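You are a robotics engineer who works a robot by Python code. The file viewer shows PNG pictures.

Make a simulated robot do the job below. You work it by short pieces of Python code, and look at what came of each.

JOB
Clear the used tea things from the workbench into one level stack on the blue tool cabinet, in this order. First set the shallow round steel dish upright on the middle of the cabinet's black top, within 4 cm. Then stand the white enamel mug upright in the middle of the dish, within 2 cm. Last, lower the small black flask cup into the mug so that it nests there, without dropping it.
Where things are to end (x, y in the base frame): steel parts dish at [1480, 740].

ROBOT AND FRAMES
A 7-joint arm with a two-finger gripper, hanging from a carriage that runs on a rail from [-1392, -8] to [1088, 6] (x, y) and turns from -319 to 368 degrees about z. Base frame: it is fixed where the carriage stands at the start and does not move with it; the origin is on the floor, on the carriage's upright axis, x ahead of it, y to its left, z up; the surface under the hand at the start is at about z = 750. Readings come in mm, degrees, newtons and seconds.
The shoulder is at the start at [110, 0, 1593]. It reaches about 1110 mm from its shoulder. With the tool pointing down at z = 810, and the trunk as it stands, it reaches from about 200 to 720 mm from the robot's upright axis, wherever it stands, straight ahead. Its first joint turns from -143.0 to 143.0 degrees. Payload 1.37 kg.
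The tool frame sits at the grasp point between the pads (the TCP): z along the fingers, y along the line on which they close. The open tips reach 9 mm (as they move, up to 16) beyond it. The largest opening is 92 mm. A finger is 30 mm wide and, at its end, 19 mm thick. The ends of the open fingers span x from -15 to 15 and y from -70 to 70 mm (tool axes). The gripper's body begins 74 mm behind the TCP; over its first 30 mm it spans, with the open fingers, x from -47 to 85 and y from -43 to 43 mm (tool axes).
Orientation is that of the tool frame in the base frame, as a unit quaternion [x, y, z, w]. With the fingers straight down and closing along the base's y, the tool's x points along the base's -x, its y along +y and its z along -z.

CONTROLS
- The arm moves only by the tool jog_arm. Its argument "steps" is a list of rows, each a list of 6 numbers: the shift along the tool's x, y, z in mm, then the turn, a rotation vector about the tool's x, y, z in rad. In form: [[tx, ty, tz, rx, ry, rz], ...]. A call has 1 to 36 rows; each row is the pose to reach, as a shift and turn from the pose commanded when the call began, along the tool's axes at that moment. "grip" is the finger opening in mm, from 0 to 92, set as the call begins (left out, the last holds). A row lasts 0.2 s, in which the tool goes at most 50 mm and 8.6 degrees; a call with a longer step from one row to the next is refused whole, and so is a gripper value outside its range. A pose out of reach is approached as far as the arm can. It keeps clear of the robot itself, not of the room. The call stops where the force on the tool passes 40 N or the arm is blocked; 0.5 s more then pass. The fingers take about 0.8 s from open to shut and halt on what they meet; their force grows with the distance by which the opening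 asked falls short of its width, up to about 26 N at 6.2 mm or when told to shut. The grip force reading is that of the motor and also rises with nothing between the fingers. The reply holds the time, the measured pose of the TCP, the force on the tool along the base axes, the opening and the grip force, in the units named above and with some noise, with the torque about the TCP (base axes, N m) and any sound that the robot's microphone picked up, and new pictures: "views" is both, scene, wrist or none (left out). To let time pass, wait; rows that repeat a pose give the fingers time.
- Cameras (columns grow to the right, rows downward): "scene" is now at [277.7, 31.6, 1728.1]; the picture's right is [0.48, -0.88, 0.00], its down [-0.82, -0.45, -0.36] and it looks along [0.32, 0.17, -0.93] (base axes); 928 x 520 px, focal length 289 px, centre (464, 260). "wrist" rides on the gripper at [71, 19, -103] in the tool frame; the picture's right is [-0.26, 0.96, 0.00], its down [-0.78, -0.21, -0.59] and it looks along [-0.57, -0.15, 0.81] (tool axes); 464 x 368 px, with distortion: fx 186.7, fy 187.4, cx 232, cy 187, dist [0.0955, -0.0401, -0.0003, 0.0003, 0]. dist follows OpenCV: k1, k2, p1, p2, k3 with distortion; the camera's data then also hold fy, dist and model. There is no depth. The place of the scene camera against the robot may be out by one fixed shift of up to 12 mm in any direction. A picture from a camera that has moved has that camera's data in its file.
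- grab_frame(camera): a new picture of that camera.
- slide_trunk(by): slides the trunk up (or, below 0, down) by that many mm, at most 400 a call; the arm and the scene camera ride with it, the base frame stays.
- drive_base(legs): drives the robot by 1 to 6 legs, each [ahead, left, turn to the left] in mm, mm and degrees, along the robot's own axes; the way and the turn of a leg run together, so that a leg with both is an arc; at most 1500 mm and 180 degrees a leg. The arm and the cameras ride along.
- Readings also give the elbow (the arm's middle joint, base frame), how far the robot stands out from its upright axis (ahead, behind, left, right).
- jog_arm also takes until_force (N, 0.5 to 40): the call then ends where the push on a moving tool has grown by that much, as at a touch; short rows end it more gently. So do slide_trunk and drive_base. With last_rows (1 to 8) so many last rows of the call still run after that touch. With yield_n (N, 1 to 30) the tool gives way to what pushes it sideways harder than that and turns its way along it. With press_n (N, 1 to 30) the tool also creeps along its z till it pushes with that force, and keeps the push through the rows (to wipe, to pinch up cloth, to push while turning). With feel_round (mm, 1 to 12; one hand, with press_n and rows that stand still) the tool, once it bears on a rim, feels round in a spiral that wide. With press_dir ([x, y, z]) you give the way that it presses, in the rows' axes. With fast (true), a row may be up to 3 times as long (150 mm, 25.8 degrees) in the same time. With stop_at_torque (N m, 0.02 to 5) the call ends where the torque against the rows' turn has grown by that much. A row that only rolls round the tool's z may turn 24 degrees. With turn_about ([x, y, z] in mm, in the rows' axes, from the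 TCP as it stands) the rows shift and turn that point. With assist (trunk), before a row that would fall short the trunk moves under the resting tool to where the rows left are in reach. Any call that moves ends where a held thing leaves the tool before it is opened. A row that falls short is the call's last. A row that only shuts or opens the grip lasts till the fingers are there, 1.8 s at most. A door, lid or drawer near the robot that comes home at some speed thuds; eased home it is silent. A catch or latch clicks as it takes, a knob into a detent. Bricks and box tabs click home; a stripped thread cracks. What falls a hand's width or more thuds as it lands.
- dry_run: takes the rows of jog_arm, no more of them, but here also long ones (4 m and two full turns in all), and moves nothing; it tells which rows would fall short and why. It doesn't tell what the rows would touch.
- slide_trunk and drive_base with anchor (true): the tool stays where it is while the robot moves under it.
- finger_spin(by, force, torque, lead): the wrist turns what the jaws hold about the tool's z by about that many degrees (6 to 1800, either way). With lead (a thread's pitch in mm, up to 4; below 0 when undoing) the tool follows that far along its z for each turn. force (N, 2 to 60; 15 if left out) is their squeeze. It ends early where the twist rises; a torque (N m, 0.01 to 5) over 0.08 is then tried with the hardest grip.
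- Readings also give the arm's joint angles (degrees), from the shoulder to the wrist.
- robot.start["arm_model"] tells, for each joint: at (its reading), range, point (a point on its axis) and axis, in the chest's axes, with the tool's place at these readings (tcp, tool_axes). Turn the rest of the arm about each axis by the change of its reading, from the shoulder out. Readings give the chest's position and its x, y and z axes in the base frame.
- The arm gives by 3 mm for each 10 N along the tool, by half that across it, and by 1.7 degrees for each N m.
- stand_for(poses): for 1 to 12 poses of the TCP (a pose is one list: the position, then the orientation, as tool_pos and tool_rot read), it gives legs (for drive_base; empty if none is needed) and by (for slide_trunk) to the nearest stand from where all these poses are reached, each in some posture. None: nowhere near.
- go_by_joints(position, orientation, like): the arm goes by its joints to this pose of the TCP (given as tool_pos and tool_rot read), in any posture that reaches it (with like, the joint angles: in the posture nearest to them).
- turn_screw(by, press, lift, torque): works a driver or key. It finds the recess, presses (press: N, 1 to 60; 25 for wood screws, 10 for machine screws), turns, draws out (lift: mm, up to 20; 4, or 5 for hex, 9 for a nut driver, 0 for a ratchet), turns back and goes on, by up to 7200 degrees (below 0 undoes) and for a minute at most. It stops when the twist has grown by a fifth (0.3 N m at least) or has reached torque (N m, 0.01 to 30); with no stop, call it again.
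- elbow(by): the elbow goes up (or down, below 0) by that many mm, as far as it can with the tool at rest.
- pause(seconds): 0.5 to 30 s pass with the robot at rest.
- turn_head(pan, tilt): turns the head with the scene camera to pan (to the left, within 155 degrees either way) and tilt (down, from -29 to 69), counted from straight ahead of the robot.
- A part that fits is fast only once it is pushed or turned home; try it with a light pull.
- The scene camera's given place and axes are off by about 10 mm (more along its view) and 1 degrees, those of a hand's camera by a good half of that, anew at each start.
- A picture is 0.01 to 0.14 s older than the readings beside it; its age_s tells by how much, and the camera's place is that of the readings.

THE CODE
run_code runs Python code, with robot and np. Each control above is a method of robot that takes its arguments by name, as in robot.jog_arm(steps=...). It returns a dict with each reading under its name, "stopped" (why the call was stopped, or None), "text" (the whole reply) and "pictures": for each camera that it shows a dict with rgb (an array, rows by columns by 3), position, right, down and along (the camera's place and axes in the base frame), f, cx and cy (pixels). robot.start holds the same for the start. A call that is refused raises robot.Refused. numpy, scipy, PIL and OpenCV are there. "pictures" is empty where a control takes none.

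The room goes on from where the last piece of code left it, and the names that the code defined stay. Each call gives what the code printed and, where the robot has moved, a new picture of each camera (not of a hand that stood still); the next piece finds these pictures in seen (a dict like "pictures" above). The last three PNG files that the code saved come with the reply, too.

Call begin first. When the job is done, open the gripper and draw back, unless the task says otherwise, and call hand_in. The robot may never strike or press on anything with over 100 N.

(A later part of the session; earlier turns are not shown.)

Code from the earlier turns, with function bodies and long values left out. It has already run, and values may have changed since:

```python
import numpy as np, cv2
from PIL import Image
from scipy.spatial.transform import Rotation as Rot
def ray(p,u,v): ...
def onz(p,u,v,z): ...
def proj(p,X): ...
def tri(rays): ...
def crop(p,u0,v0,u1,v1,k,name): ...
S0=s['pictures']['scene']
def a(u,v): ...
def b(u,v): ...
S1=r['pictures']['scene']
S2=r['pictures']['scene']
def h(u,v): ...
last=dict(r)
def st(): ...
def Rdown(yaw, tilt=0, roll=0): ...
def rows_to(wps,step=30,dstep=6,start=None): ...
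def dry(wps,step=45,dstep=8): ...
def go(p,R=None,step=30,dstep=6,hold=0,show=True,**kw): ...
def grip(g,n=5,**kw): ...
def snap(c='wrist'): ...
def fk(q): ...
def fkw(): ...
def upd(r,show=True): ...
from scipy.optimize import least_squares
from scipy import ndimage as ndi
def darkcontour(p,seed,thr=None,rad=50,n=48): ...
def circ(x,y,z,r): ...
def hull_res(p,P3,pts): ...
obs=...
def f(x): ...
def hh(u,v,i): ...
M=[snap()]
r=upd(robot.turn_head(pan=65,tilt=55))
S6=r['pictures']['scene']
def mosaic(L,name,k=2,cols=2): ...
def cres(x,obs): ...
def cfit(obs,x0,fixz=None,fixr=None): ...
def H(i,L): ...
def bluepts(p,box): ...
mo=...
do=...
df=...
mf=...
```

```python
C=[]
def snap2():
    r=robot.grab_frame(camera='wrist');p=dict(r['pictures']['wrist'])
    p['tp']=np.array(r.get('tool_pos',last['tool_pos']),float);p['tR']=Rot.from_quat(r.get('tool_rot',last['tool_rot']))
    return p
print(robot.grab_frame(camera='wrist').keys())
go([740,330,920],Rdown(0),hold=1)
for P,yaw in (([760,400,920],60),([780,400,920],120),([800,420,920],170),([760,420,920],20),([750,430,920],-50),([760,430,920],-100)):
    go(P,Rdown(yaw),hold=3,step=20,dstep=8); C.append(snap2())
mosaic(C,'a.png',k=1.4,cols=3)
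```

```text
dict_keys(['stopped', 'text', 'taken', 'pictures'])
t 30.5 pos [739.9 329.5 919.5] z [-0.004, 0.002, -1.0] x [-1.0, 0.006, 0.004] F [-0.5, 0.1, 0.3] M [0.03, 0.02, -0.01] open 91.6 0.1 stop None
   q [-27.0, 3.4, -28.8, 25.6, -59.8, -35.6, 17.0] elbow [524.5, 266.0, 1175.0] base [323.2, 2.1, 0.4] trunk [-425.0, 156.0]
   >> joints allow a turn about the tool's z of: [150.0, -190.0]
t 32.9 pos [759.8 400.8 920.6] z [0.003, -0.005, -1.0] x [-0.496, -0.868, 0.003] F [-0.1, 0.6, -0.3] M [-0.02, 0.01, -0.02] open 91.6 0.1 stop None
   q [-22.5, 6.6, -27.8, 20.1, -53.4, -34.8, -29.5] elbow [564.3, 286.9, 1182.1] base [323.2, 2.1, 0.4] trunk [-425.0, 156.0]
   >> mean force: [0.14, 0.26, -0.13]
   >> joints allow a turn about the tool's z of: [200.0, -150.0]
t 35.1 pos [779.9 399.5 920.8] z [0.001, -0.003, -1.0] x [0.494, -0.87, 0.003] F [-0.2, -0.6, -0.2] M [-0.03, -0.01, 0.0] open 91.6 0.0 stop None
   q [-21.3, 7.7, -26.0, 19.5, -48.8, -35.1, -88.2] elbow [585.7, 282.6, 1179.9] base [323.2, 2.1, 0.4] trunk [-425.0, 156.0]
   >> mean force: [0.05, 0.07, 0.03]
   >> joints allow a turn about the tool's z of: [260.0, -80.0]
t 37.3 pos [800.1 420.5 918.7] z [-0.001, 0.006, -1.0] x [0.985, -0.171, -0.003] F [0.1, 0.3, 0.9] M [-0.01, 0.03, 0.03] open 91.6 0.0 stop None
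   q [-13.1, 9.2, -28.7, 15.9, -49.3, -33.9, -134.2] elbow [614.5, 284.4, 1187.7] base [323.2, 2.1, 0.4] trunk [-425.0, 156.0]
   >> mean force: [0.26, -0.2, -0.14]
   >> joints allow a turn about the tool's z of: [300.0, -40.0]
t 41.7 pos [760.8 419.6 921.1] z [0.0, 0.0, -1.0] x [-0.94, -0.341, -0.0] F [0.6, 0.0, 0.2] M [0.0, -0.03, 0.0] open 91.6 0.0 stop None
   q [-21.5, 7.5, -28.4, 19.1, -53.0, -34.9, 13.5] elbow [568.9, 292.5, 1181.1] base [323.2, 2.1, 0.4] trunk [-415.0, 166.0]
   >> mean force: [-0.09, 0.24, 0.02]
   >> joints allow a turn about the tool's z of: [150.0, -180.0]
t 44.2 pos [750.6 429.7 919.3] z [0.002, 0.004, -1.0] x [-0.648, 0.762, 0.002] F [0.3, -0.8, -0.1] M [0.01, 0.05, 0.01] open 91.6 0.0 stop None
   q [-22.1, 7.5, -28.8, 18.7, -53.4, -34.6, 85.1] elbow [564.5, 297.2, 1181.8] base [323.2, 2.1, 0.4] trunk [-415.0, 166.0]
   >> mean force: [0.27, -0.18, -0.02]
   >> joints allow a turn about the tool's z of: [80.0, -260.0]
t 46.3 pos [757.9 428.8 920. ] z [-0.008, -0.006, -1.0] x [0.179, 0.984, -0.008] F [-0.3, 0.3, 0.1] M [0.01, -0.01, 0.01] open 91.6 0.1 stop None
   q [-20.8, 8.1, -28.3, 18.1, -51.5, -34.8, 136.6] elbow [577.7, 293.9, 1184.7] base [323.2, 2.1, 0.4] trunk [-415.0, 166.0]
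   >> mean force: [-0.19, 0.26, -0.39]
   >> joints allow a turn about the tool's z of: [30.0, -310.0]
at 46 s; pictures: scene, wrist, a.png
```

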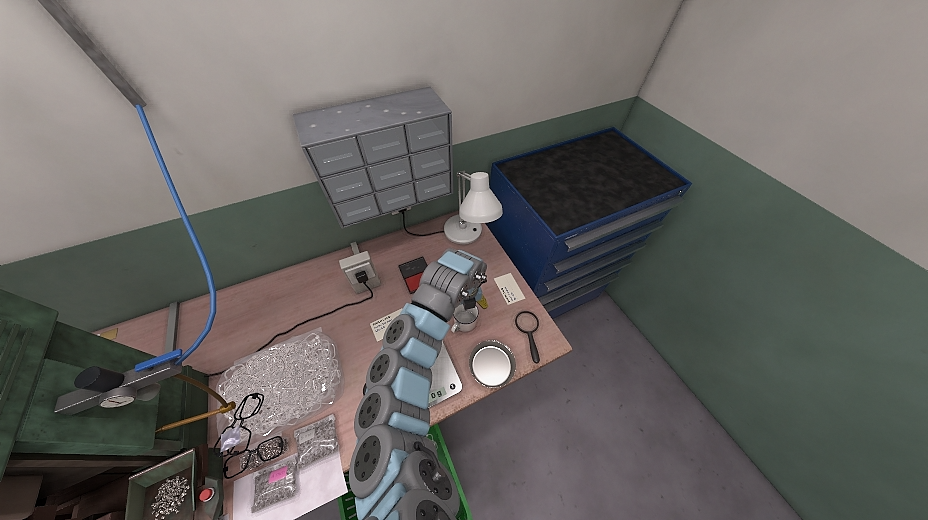

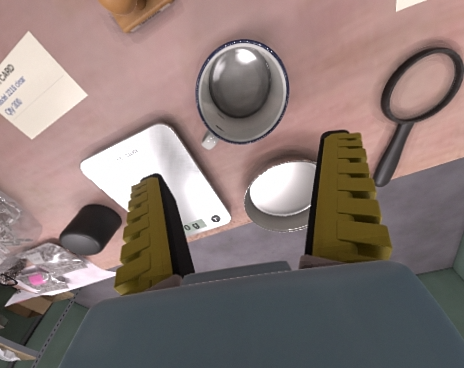

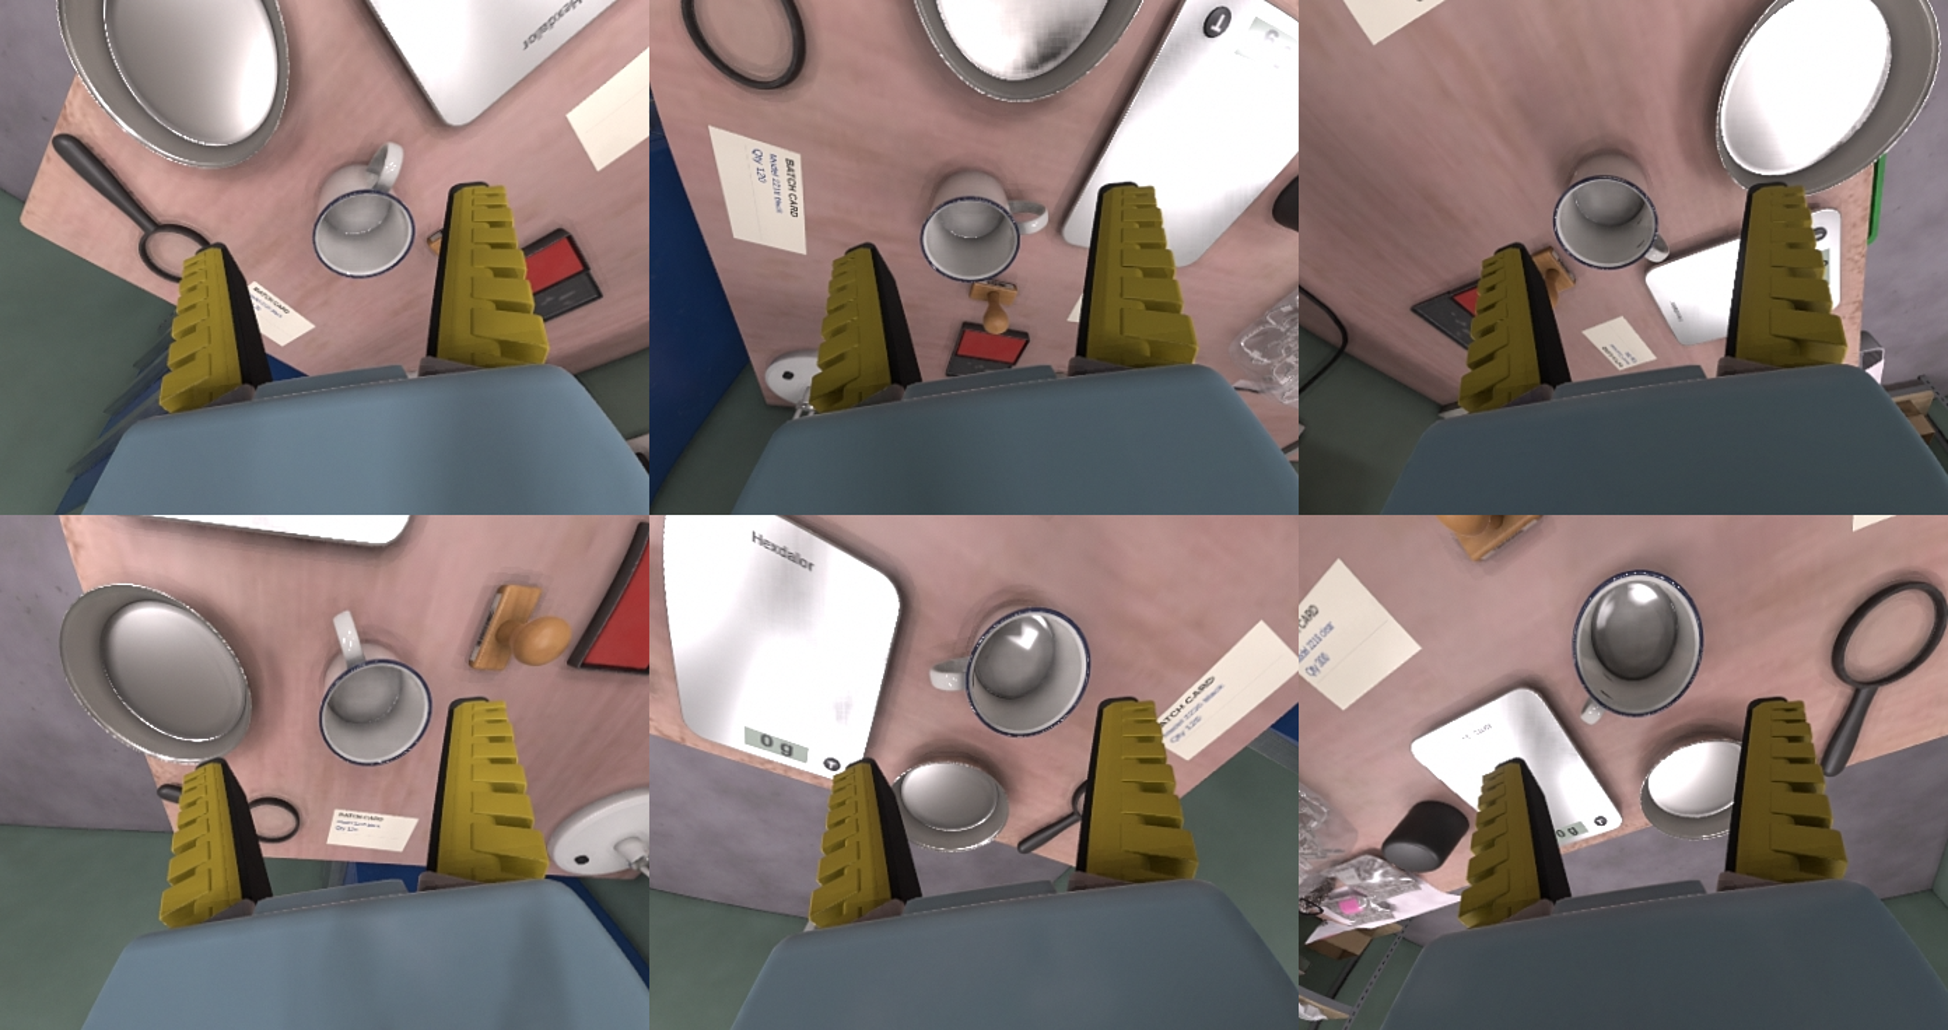

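```python
CAL=np.zeros(6)
def cor(p,c=None):
    c=CAL if c is None else c
    B=np.stack([p['right'],p['down'],p['along']],1).astype(float)
    q=dict(p);q['position']=np.array(p['position'],float)+B@c[:3]
    B2=B@Rot.from_rotvec(np.radians(c[3:])).as_matrix()
    q['right'],q['down'],q['along']=B2.T
    return q
def ringpts(p,c,n=40,w=4):
    # darkest red-channel line near the projected circle
    g=p['rgb'].astype(float)[...,0]
    t=np.linspace(0,2*np.pi,n,endpoint=False)
    P=proj(p,np.stack([c[0]+c[3]*np.cos(t),c[1]+c[3]*np.sin(t),c[2]+0*t],1));cen=P.mean(0)
    out=[]
    for q in P:
        d=(q-cen)/np.linalg.norm(q-cen);ss=np.arange(-w,w+.01,.25)
        U=q[None]+ss[:,None]*d
        if U.min()<1 or U[:,0].max()>g.shape[1]-2 or U[:,1].max()>g.shape[0]-2: continue
        val=ndi.map_coordinates(g,[U[:,1],U[:,0]],order=1);val=ndi.gaussian_filter1d(val,2)
        i=np.argmin(val)
        if i<3 or i>len(ss)-4: continue
        px=p['rgb'][int(round(U[i,1])),int(round(U[i,0]))].astype(int)
        if px[2]<px[0]: continue
        out.append(U[i])
    return np.array(out)
allv=M+C
ro=[(p,ringpts(p,[773,461.7,826,42.9],w=6)) for p in allv]
print([len(o[1]) for o in ro])
def cm(u,v,i): return ((u+.5)/1.4-.5-464*(i%3),(v+.5)/1.4-.5-368*(i//3))
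PT={'tare':[(M[0],hh(346,103,0)),(M[1],hh(1129,234,1)),(M[2],hh(86,845,2)),(M[5],hh(1304,88,1)),(C[1],cm(1217,22,1)),(C[2],cm(1820,234,2)),(C[4],cm(831,764,4)),(C[5],cm(1601,821,5))],
'c1':[(C[1],cm(806,254,1)),(C[3],cm(419,818,3)),(C[4],cm(1262,620,4)),(M[4],hh(910,349,0)),(M[5],hh(1806,437,1)),(C[0],cm(315,327,0))],
'c2':[(C[1],cm(800,154,1)),(C[3],cm(335,810,3)),(M[3],hh(1488,1116,3)),(M[2],hh(531,1171,2)),(M[1],hh(1465,465,1)),(C[2],cm(1374,45,2))],
'c3':[(C[1],cm(709,126,1)),(C[3],cm(327,843,3)),(M[3],hh(1491,1174,3)),(M[2],hh(537,1221,2)),(M[1],hh(1470,507,1))],
'd1':[(C[0],cm(566,115,0)),(C[5],cm(1421,649,5)),(C[2],cm(1657,356,2))],
'd2':[(C[0],cm(601,171,0)),(C[5],cm(1339,558,5)),(C[2],cm(1621,316,2))]}
X0={k:tri([ray(p,*uv) for p,uv in v]) for k,v in PT.items()}
for k in X0: print(k,X0[k])
keys=list(PT)
def F(x):
    c=x[:6];res=[c[:3]/4,c[3:]/0.7]
    res.append(cres(x[6:10],[(cor(p,c),pts) for p,pts in ro])/2.5)
    for i,k in enumerate(keys):
        for p,uv in PT[k]: res.append(proj(cor(p,c),x[10+3*i:13+3*i])[0]-uv)
    return np.concatenate(res)
o=least_squares(F,np.concatenate([np.zeros(6),[773,461.7,826,42.9]]+[X0[k][0] for k in keys]),loss='soft_l1')
print(np.round(o.x[:6],2).tolist(),o.x[6:10],o.x[10:].reshape(-1,3),np.sqrt(np.mean(o.fun**2)))
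print('sd',np.round(np.sqrt(np.diag(np.linalg.inv(o.jac.T@o.jac)))[:10],2).tolist())
CAL=o.x[:6].copy()
for p,pts in ro: print(cfit([(p,pts)],o.x[6:10],fixz=o.x[8]),cfit([(cor(p),pts)],o.x[6:10],fixz=o.x[8]))
```

```text
[24, 21, 37, 40, 17, 23, 13, 9, 9, 28, 37, 17]
tare (array([637.7, 267.9, 760.3]), [4.3, 0.7, 2.0, 5.1, 6.3, 8.5, 3.3, 4.0])
c1 (array([957.4, 574.6, 742.6]), [6.6, 3.1, 5.6, 3.8, 2.2, 2.9])
c2 (array([909.9, 453.7, 797.6]), [34.3, 14.4, 8.3, 12.0, 19.0, 68.7])
c3 (array([1032.7,  444.3,  734.5]), [5.0, 1.2, 3.0, 2.4, 1.3])
d1 (array([615.4, 492.4, 817.9]), [10.1, 37.2, 30.9])
d2 (array([598.3, 563.1, 768. ]), [17.5, 32.9, 44.9])
[-4.98, 1.45, 0.26, -0.54, 0.25, -0.42] [773.9 455.7 826.3  43.1] [[ 640.6  267.9  767.1]
 [ 956.9  572.6  747. ]
 [ 944.   447.9  753.5]
 [1020.8  441.8  750.5]
 [ 587.6  524.8  750.2]
 [ 579.1  602.4  745.3]] 6.487542737874883
sd [0.87, 2.56, 3.36, 0.21, 0.17, 0.16, 0.31, 0.44, 4.18, 0.19]
(array([771.8, 459. , 826.3,  42.9]), 0.14) (array([773.7, 454.5, 826.3,  43.1]), 0.14)
(array([770. , 459.3, 826.3,  42.6]), 0.25) (array([773.5, 454.9, 826.3,  43.2]), 0.3)
(array([772.4, 461.2, 826.3,  43. ]), 0.19) (array([774.8, 456.2, 826.3,  43.4]), 0.21)
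(array([773.1, 461.2, 826.3,  43. ]), 0.17) (array([774.7, 456. , 826.3,  43.2]), 0.18)
(array([772.9, 461.1, 826.3,  43.2]), 0.18) (array([773. , 456.8, 826.3,  43.7]), 0.18)
(array([772.6, 459.4, 826.3,  42.9]), 0.3) (array([773.6, 456.6, 826.3,  43.6]), 0.35)
(array([766.9, 454.3, 826.3,  42.8]), 0.11) (array([772.5, 454.5, 826.3,  43.2]), 0.1)
(array([770.2, 449.8, 826.3,  42.4]), 0.23) (array([773.1, 455.3, 826.3,  42.8]), 0.27)
(array([775.3, 449.7, 826.3,  42.6]), 0.15) (array([773.2, 455.6, 826.3,  43.1]), 0.18)
(array([769.9, 458.4, 826.3,  42.7]), 0.13) (array([773.8, 454.5, 826.3,  43.1]), 0.11)
(array([776.8, 462.1, 826.3,  42.7]), 0.24) (array([774.1, 457.2, 826.3,  43. ]), 0.22)
(array([778.9, 456.8, 826.3,  42.8]), 0.19) (array([773.1, 455.7, 826.3,  43.1]), 0.18)
at 46 s; pictures: none, as the robot has not moved
```

```python
for k in ('c2','d1','d2'): PT[k]=[e for e in PT[k] if e[0] is not C[2]]
o=least_squares(F,o.x,loss='soft_l1')
print(np.round(o.x[:6],2).tolist(),o.x[6:10],o.x[10:].reshape(-1,3),np.sqrt(np.mean(o.fun**2)))
CAL=o.x[:6].copy();MUG=o.x[6:10].copy()
cc=lambda L:[(cor(p),q) for p,q in L]
print('dish rim',cfit(cc(do),[779,294,785,65]));print('dish floor',cfit(cc(df),[779,294,755,55]));print('mug floor',cfit(cc(mf),[761,466,755,35]))
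oc=cc(obs)
def f(x):
    P=np.vstack([circ(x[0],x[1],x[2],x[3]),circ(x[0],x[1],x[4],x[5])])
    return np.concatenate([hull_res(p,P,c) for p,c in oc])
o2=least_squares(f,[420,355,750,36,810,32],loss='soft_l1',f_scale=0.5,diff_step=1e-3);print('cup',o2.x,np.median(abs(o2.fun)))
go([760,340,920],Rdown(0),hold=1,dstep=8)
Rd=Rdown(0,0,-18);print(Rd.as_matrix().round(2).tolist())
dry([([780,180,870],Rd),([780,205,775],Rd),([780,205,1050],Rd)])
crop(M[5],165,115,310,240,8,'a.png');crop(M[2],50,115,190,225,8,'b.png')
```

```text
[-5.31, 1.8, 0.57, -0.43, 0.27, -0.44] [773.9 455.5 826.   43.1] [[ 640.6  267.6  766.7]
 [ 957.1  572.8  746.3]
 [ 948.3  446.9  747.6]
 [1021.3  441.8  749.6]
 [ 587.   525.5  747.6]
 [ 579.9  601.9  747.1]] 0.37381792252995755
dish rim (array([782.6, 274. , 790.6,  74.6]), 1.54)
dish floor (array([784. , 273.7, 759.7,  63.3]), 0.97)
mug floor (array([774. , 456.3, 753.1,  37.2]), 1.2)
cup [424.8 352.4 750.1  37.5 810.6  33.2] 0.31506569083489083
t 49.4 pos [760.9 341.3 919.9] z [0.006, 0.008, -1.0] x [-1.0, -0.006, -0.006] F [0.1, 0.3, -0.5] M [-0.02, -0.03, -0.02] open 91.6 0.1 stop None
   q [-22.9, 4.3, -30.0, 24.1, -61.2, -35.2, 17.2] elbow [542.4, 270.7, 1175.5] base [323.2, 2.1, 0.4] trunk [-415.0, 166.0]
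   >> joints allow a turn about the tool's z of: [150.0, -190.0]
[[-1.0, 0.0, 0.0], [0.0, 0.95, 0.31], [0.0, 0.31, -0.95]]
would fall short: row 13, 14 (row 13: joint 3, 6 at its end (1 is at the shoulder); short by 12.0 mm and 1.0 degrees; another posture of the arm reaches the last pose; with assist the robot looks for a place from which the rows are in reach)
at 49 s; pictures: scene, wrist, a.png, b.png
```

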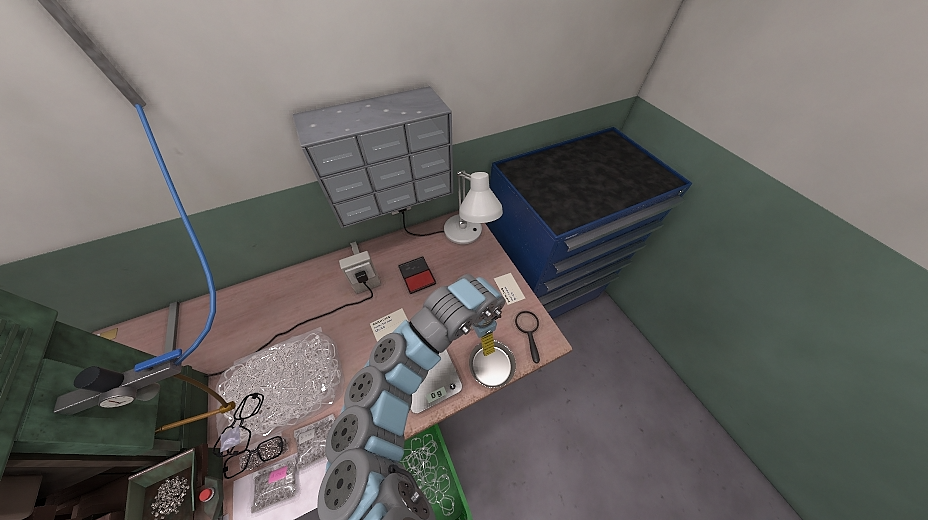

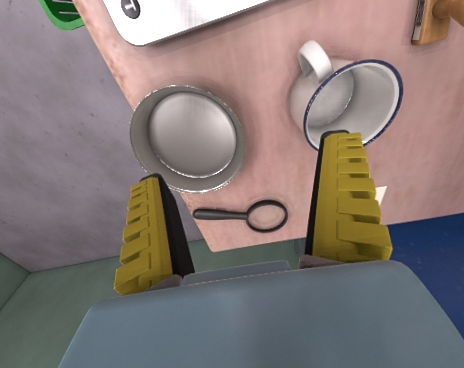

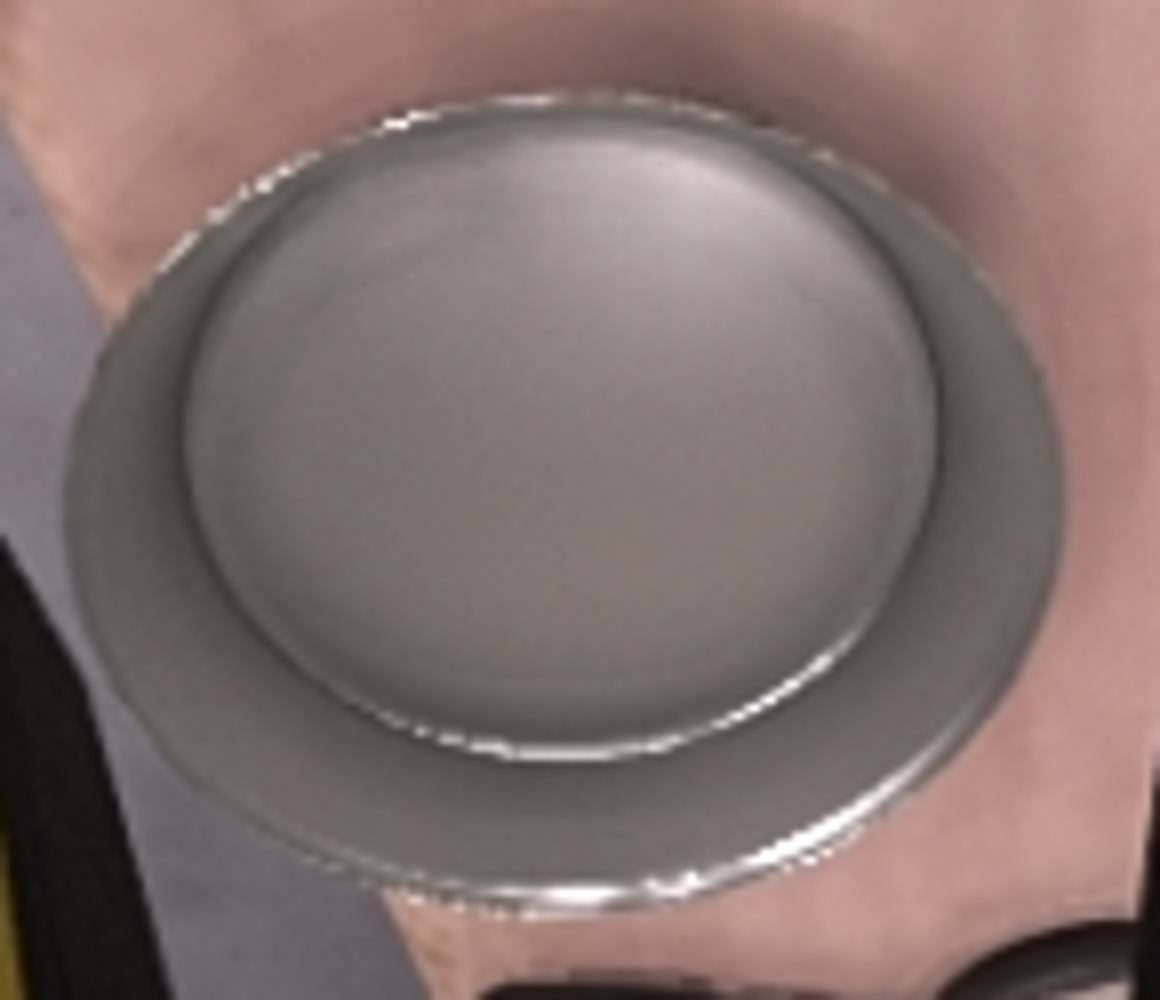

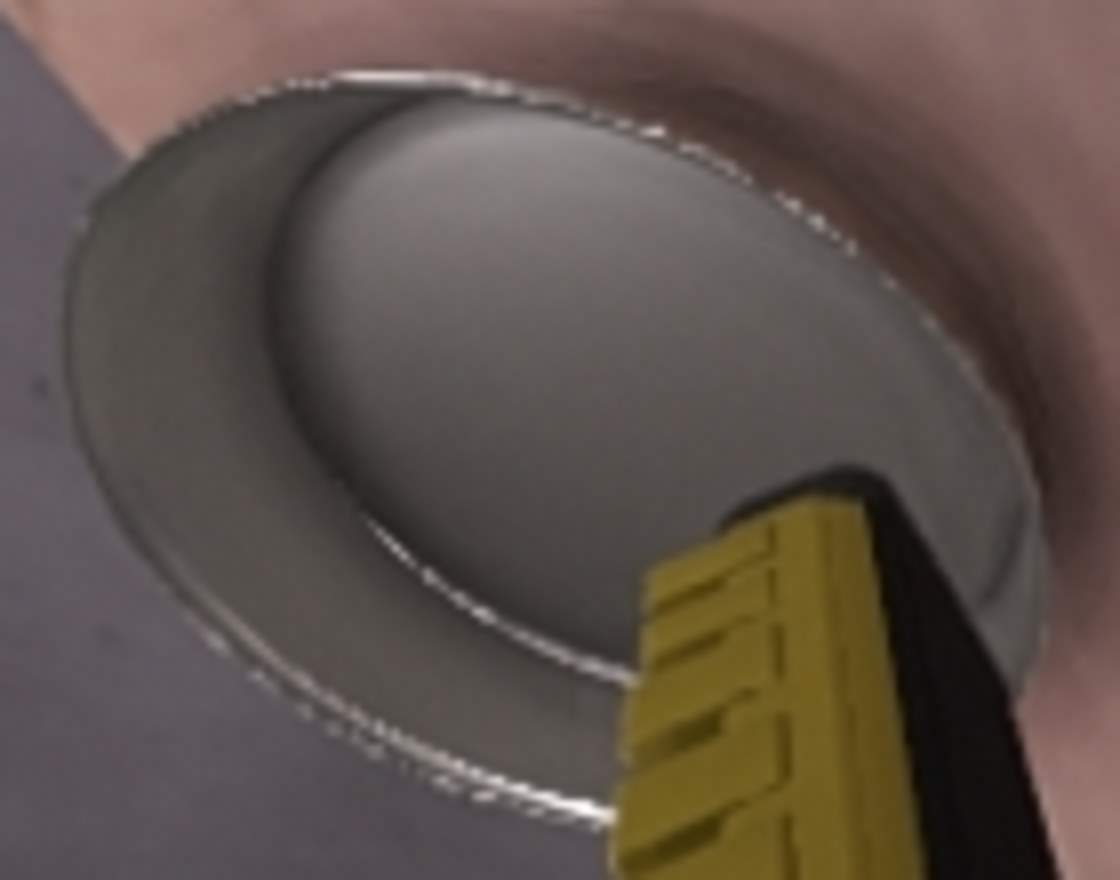

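```python
go([870,400,900],Rdown(0),grip=0,hold=1,step=20)
Wc=snap2()
go([870,400,790],Rdown(0),hold=1,step=20)
D1=snap2()
r=go([870,400,750],Rdown(0),step=2,until_force=3)
D2=snap2()
p,_=st();go([870,400,900],Rdown(0),hold=1,step=20)
mosaic([Wc,D1,D2],'a.png',k=2)
```

```text
t 51.3 pos [868.9 397.5 899.9] z [0.002, -0.006, -1.0] x [-1.0, 0.006, -0.002] F [1.3, -0.1, 0.2] M [-0.02, -0.01, 0.0] open 0.0 15.9 stop None
   q [-4.5, 12.8, -26.0, 10.8, -38.5, -31.5, 40.1] elbow [692.8, 254.6, 1191.6] base [323.2, 2.1, 0.4] trunk [-415.0, 166.0]
   >> joints allow a turn about the tool's z of: [130.0, -230.0]
t 53.2 pos [871.8 402.  791.3] z [-0.006, -0.0, -1.0] x [-1.0, -0.002, 0.006] F [-0.2, 0.0, 0.6] M [0.03, -0.01, 0.01] open 0.0 16.5 stop None
   q [-22.1, 19.1, -11.6, 0.8, -13.5, -21.2, 48.2] elbow [748.1, 262.2, 1173.3] base [323.2, 2.1, 0.4] trunk [-415.0, 166.0]
   >> joints allow a turn about the tool's z of: [130.0, -220.0]
t 56.5 pos [868.8 399.7 768.8] z [-0.006, -0.0, -1.0] x [-1.0, -0.002, 0.006] F [-0.2, -0.7, -1.1] M [0.0, -0.01, 0.02] open 0.0 16.3 stop None
   q [-44.1, 19.9, 1.2, -0.6, 1.6, -19.1, 41.4] elbow [740.7, 288.0, 1168.7] base [323.2, 2.1, 0.4] trunk [-414.0, 167.0]
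   >> out of reach, approached as far as the arm can: row 12 (row 12: the arm can't take that pose from this posture; short by 4.0 mm and 0.0 degrees)
   >> joints allow a turn about the tool's z of: [130.0, -210.0]
t 59.2 pos [869.4 400.8 901.5] z [0.002, 0.0, -1.0] x [-1.0, -0.002, -0.002] F [0.5, 0.3, 0.0] M [0.04, 0.03, 0.03] open 0.0 16.0 stop None
   q [-62.0, 32.4, 15.8, -14.8, -6.3, -12.3, 35.6] elbow [770.7, 326.9, 1347.0] base [323.2, 2.1, 0.4] trunk [-414.0, 167.0]
   >> joints allow a turn about the tool's z of: [140.0, -230.0]
at 59 s; pictures: scene, wrist, a.png
```

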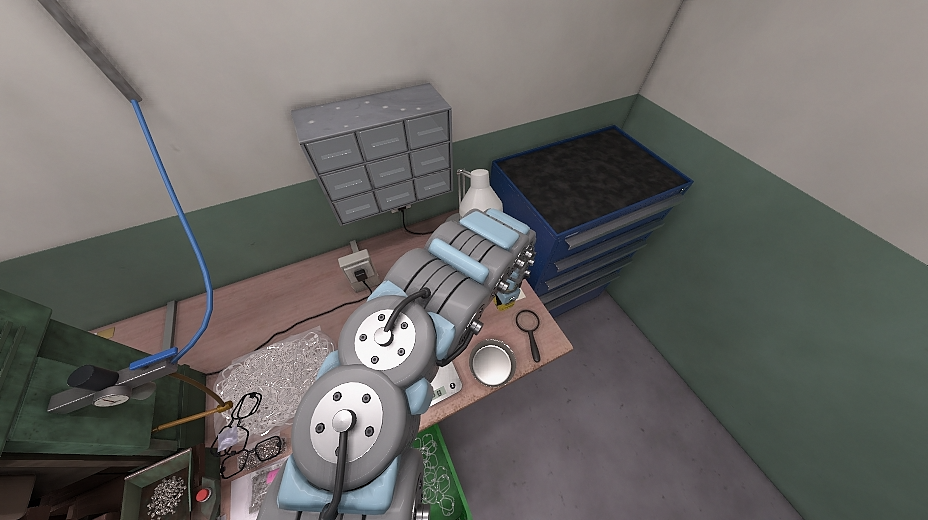

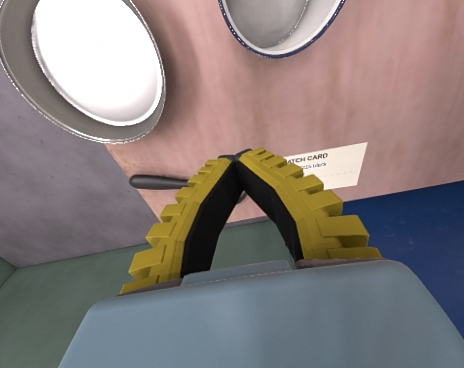

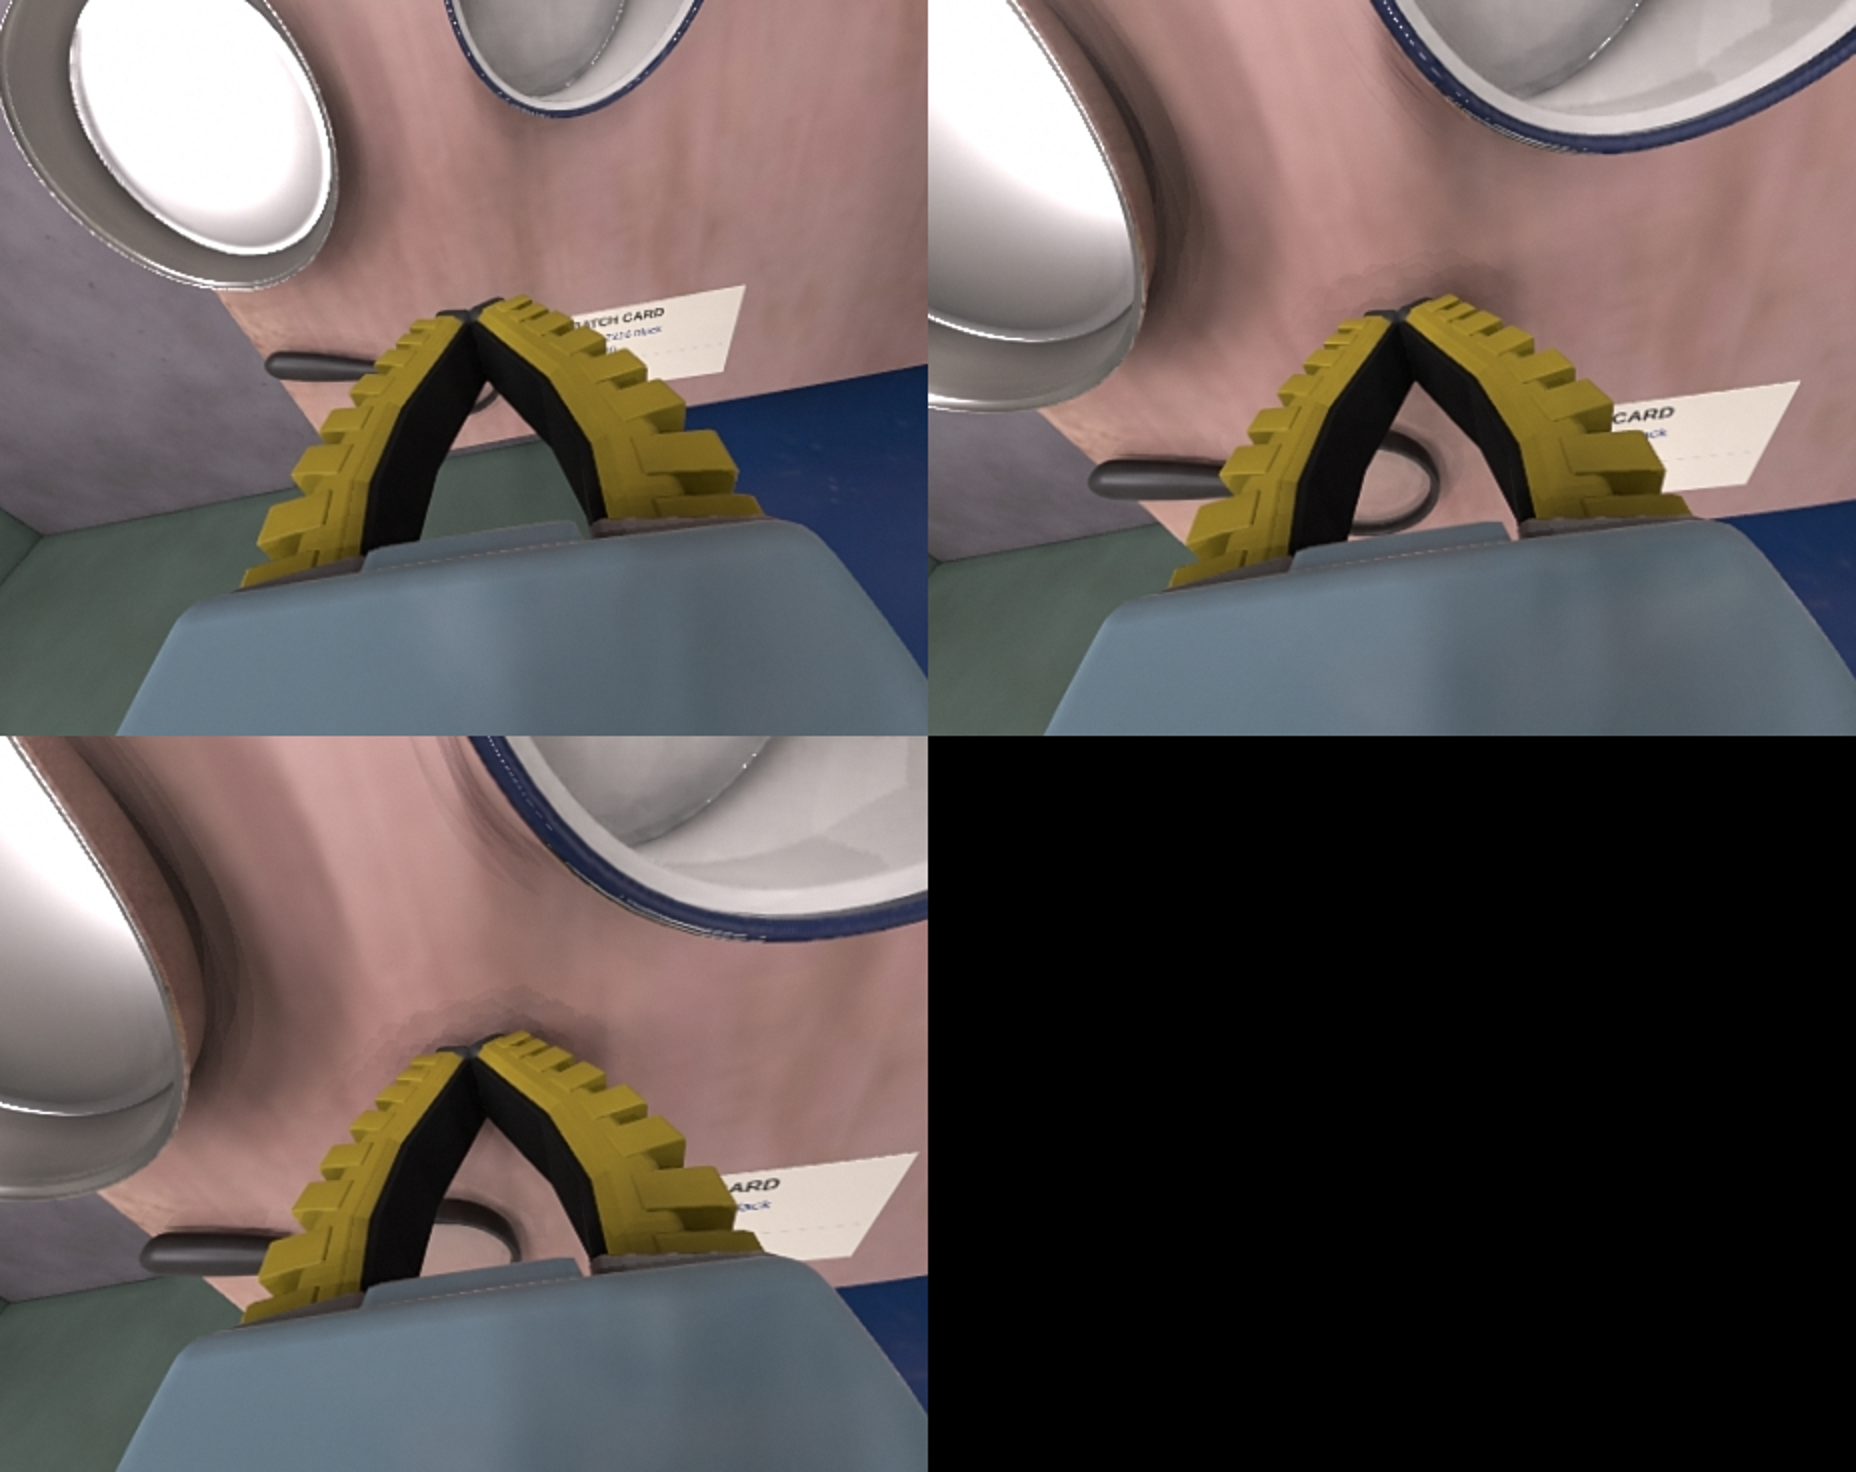

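```python
G={}
for g in (4,15,30,50,70,92):
    r=upd(robot.jog_arm(steps=[[0]*6]*3,grip=g),show=False); print(g,r['opening'],r['grasp_force']); G[g]=snap2()
G[0]=Wc
# camera in the tool frame
def camtool(p):
    q=cor(p);R=p['tR'].inv()
    t=dict(q);t['position']=R.apply(q['position']-p['tp'])
    for k in('right','down','along'): t[k]=R.apply(q[k])
    return t
L_=[camtool(p) for p in C+list(G.values())]
CT=dict(L_[0])
for k in('position','right','down','along'): CT[k]=np.mean([t[k] for t in L_],0)
print(CT['position'],np.round([CT['right'],CT['down'],CT['along']],3).tolist())
def rect(p,x=15,k=4,yr=(-80,80),zr=(-80,30)):
    ys=np.arange(yr[0],yr[1],1/k);zs=np.arange(zr[0],zr[1],1/k)
    Y,Z=np.meshgrid(ys,zs);P=np.stack([0*Y+x,Y,Z],-1).reshape(-1,3)
    U=proj(CT,P).reshape(Y.shape+(2,)).astype(np.float32)
    im=cv2.remap(p['rgb'],U[...,0],U[...,1],cv2.INTER_CUBIC).copy()
    for y in range(int(np.ceil(yr[0]/10))*10,yr[1],10): im[::3,int((y-yr[0])*k)]=(0,255,255) if y==0 else (255,255,255)
    for z in range(int(np.ceil(zr[0]/10))*10,zr[1],10): im[int((z-zr[0])*k),::3]=(0,255,255) if z==0 else (255,255,255)
    return im
mosaic([rect(G[g]) for g in (0,4,15,30,70,92)],'a.png',k=1.3,cols=2)
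```

```text
>> mean force: [0.19, -0.08, 0.12]
   >> joints allow a turn about the tool's z of: [140.0, -230.0]
4 5.5 3.9
   >> mean force: [-0.07, 0.04, -0.08]
   >> joints allow a turn about the tool's z of: [140.0, -230.0]
15 15.5 3.1
   >> mean force: [0.31, -0.13, -0.09]
   >> joints allow a turn about the tool's z of: [140.0, -230.0]
30 30.9 2.0
   >> mean force: [-0.11, 0.1, 0.17]
   >> joints allow a turn about the tool's z of: [140.0, -230.0]
50 50.7 2.6
   >> mean force: [-0.15, -0.06, 0.06]
   >> joints allow a turn about the tool's z of: [140.0, -230.0]
70 70.2 1.5
   >> mean force: [-0.06, 0.15, 0.09]
   >> joints allow a turn about the tool's z of: [140.0, -230.0]
92 92.1 0.1
[  71.1   14.6 -103.4] [[-0.254, 0.967, -0.0], [-0.777, -0.204, -0.595], [-0.576, -0.151, 0.804]]
at 65 s; pictures: scene, wrist, a.png
```

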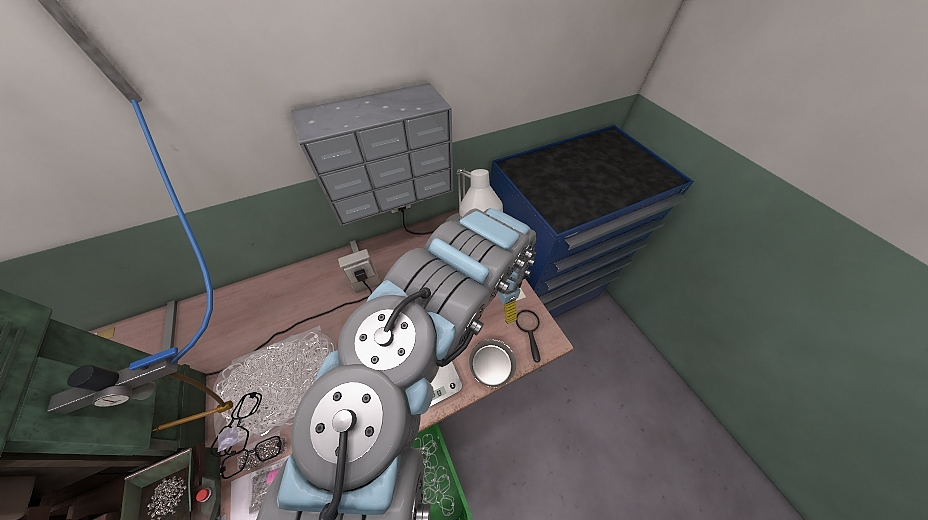

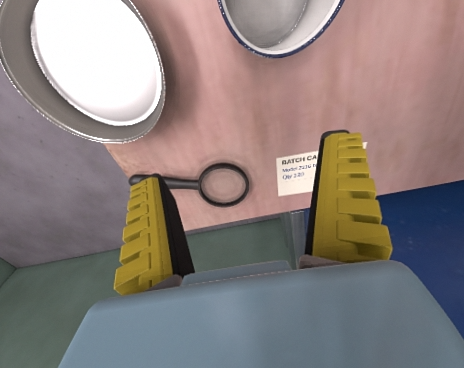

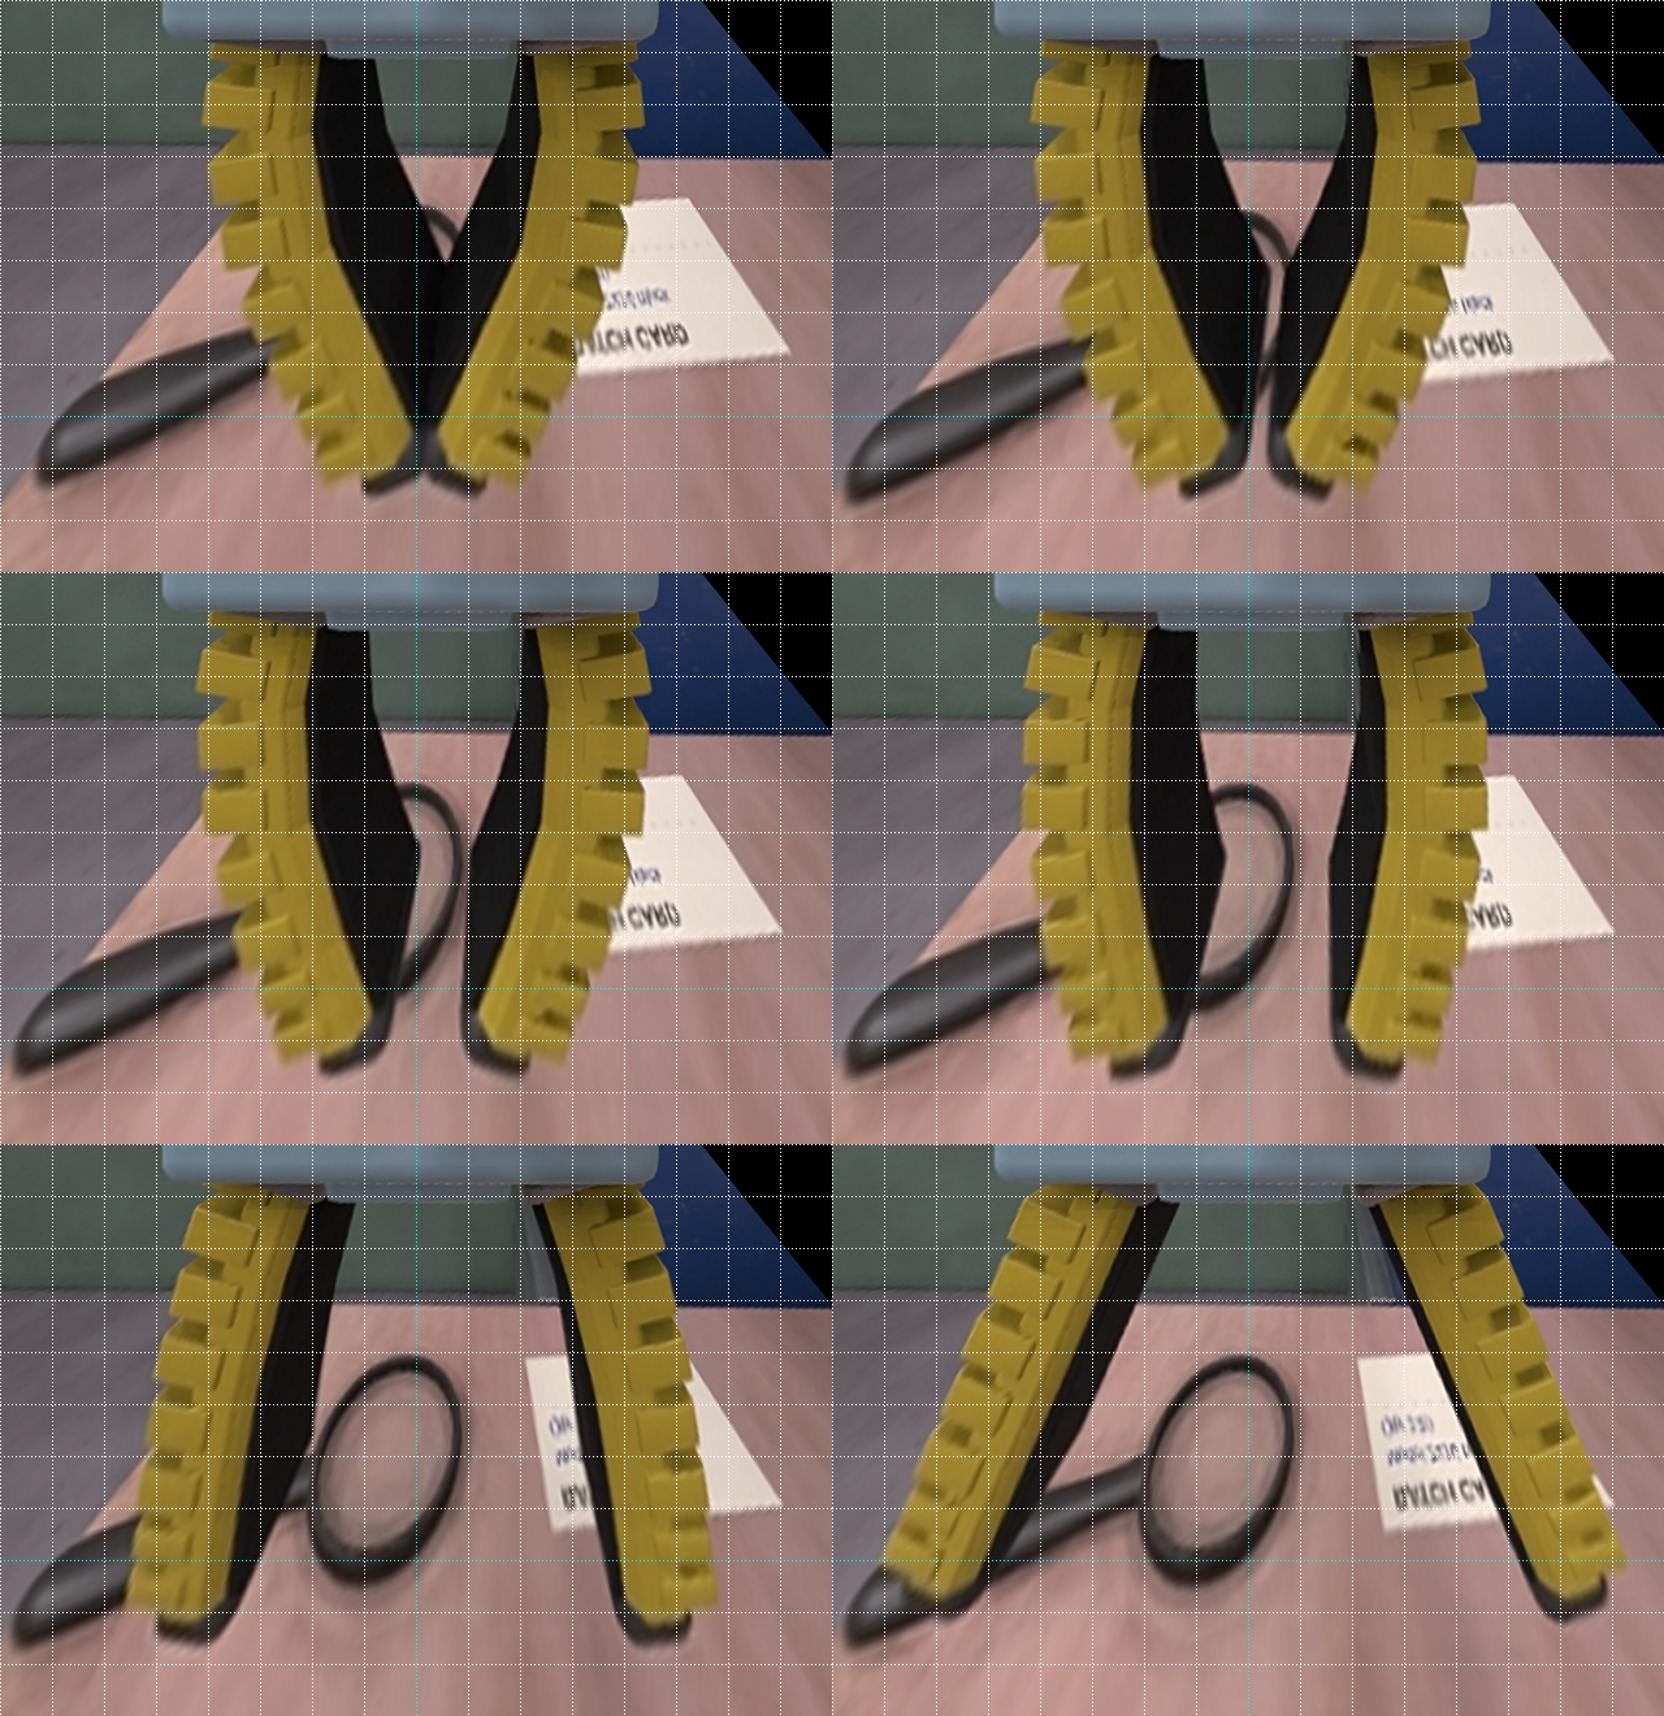

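```python
r=dry([([950,250,920],Rdown(0)),([1000,60,920],Rdown(0))])
print(r.keys())
if 'every row' in r['text']:
    go([950,250,920],Rdown(0),grip=40);go([1000,60,920],Rdown(0),hold=1)
    try:
        upd(robot.go_by_joints(position=[850,60,950],orientation=Rdown(0,0,-20).as_quat().tolist(),like=[-10,8,0,18,0,-30,10]))
    except robot.Refused as e: print('refused',e)
```

```text
every row is in reach
dict_keys(['stopped', 'text', 'every row is in reach', 'pictures'])
t 67.1 pos [949.8 247.1 920.9] z [0.002, 0.006, -1.0] x [-1.0, 0.0, -0.002] F [-0.4, 1.0, 0.0] M [-0.01, 0.0, -0.02] open 40.5 2.4 stop None
   q [-67.5, 32.4, 32.0, -12.0, -8.8, -15.2, 10.2] elbow [807.8, 219.4, 1347.7] base [323.2, 2.1, 0.4] trunk [-405.0, 176.0]
   >> joints allow a turn about the tool's z of: [160.0, -190.0]
t 69.0 pos [997.8  59.5 920.1] z [-0.002, -0.002, -1.0] x [-1.0, 0.0, 0.002] F [0.2, -0.8, -0.2] M [0.02, -0.03, -0.01] open 40.5 2.1 stop None
   q [-49.5, 32.1, 32.6, -11.6, -8.1, -15.5, -9.8] elbow [853.8, 89.2, 1345.4] base [323.2, 2.1, 0.4] trunk [-405.0, 176.0]
   >> joints allow a turn about the tool's z of: [180.0, -170.0]
t 75.6 pos [850.3  59.9 949.8] z [-0.002, 0.341, -0.94] x [-1.0, -0.0, 0.002] F [-0.1, 0.4, -0.7] M [-0.01, -0.01, -0.01] open 40.5 2.5 stop None
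   q [-4.4, 3.6, 25.8, 28.7, 76.7, -35.1, 32.4] elbow [654.1, -141.5, 1151.8] base [323.2, 2.1, 0.4] trunk [-405.0, 176.0]
at 76 s; pictures: scene, wrist
```

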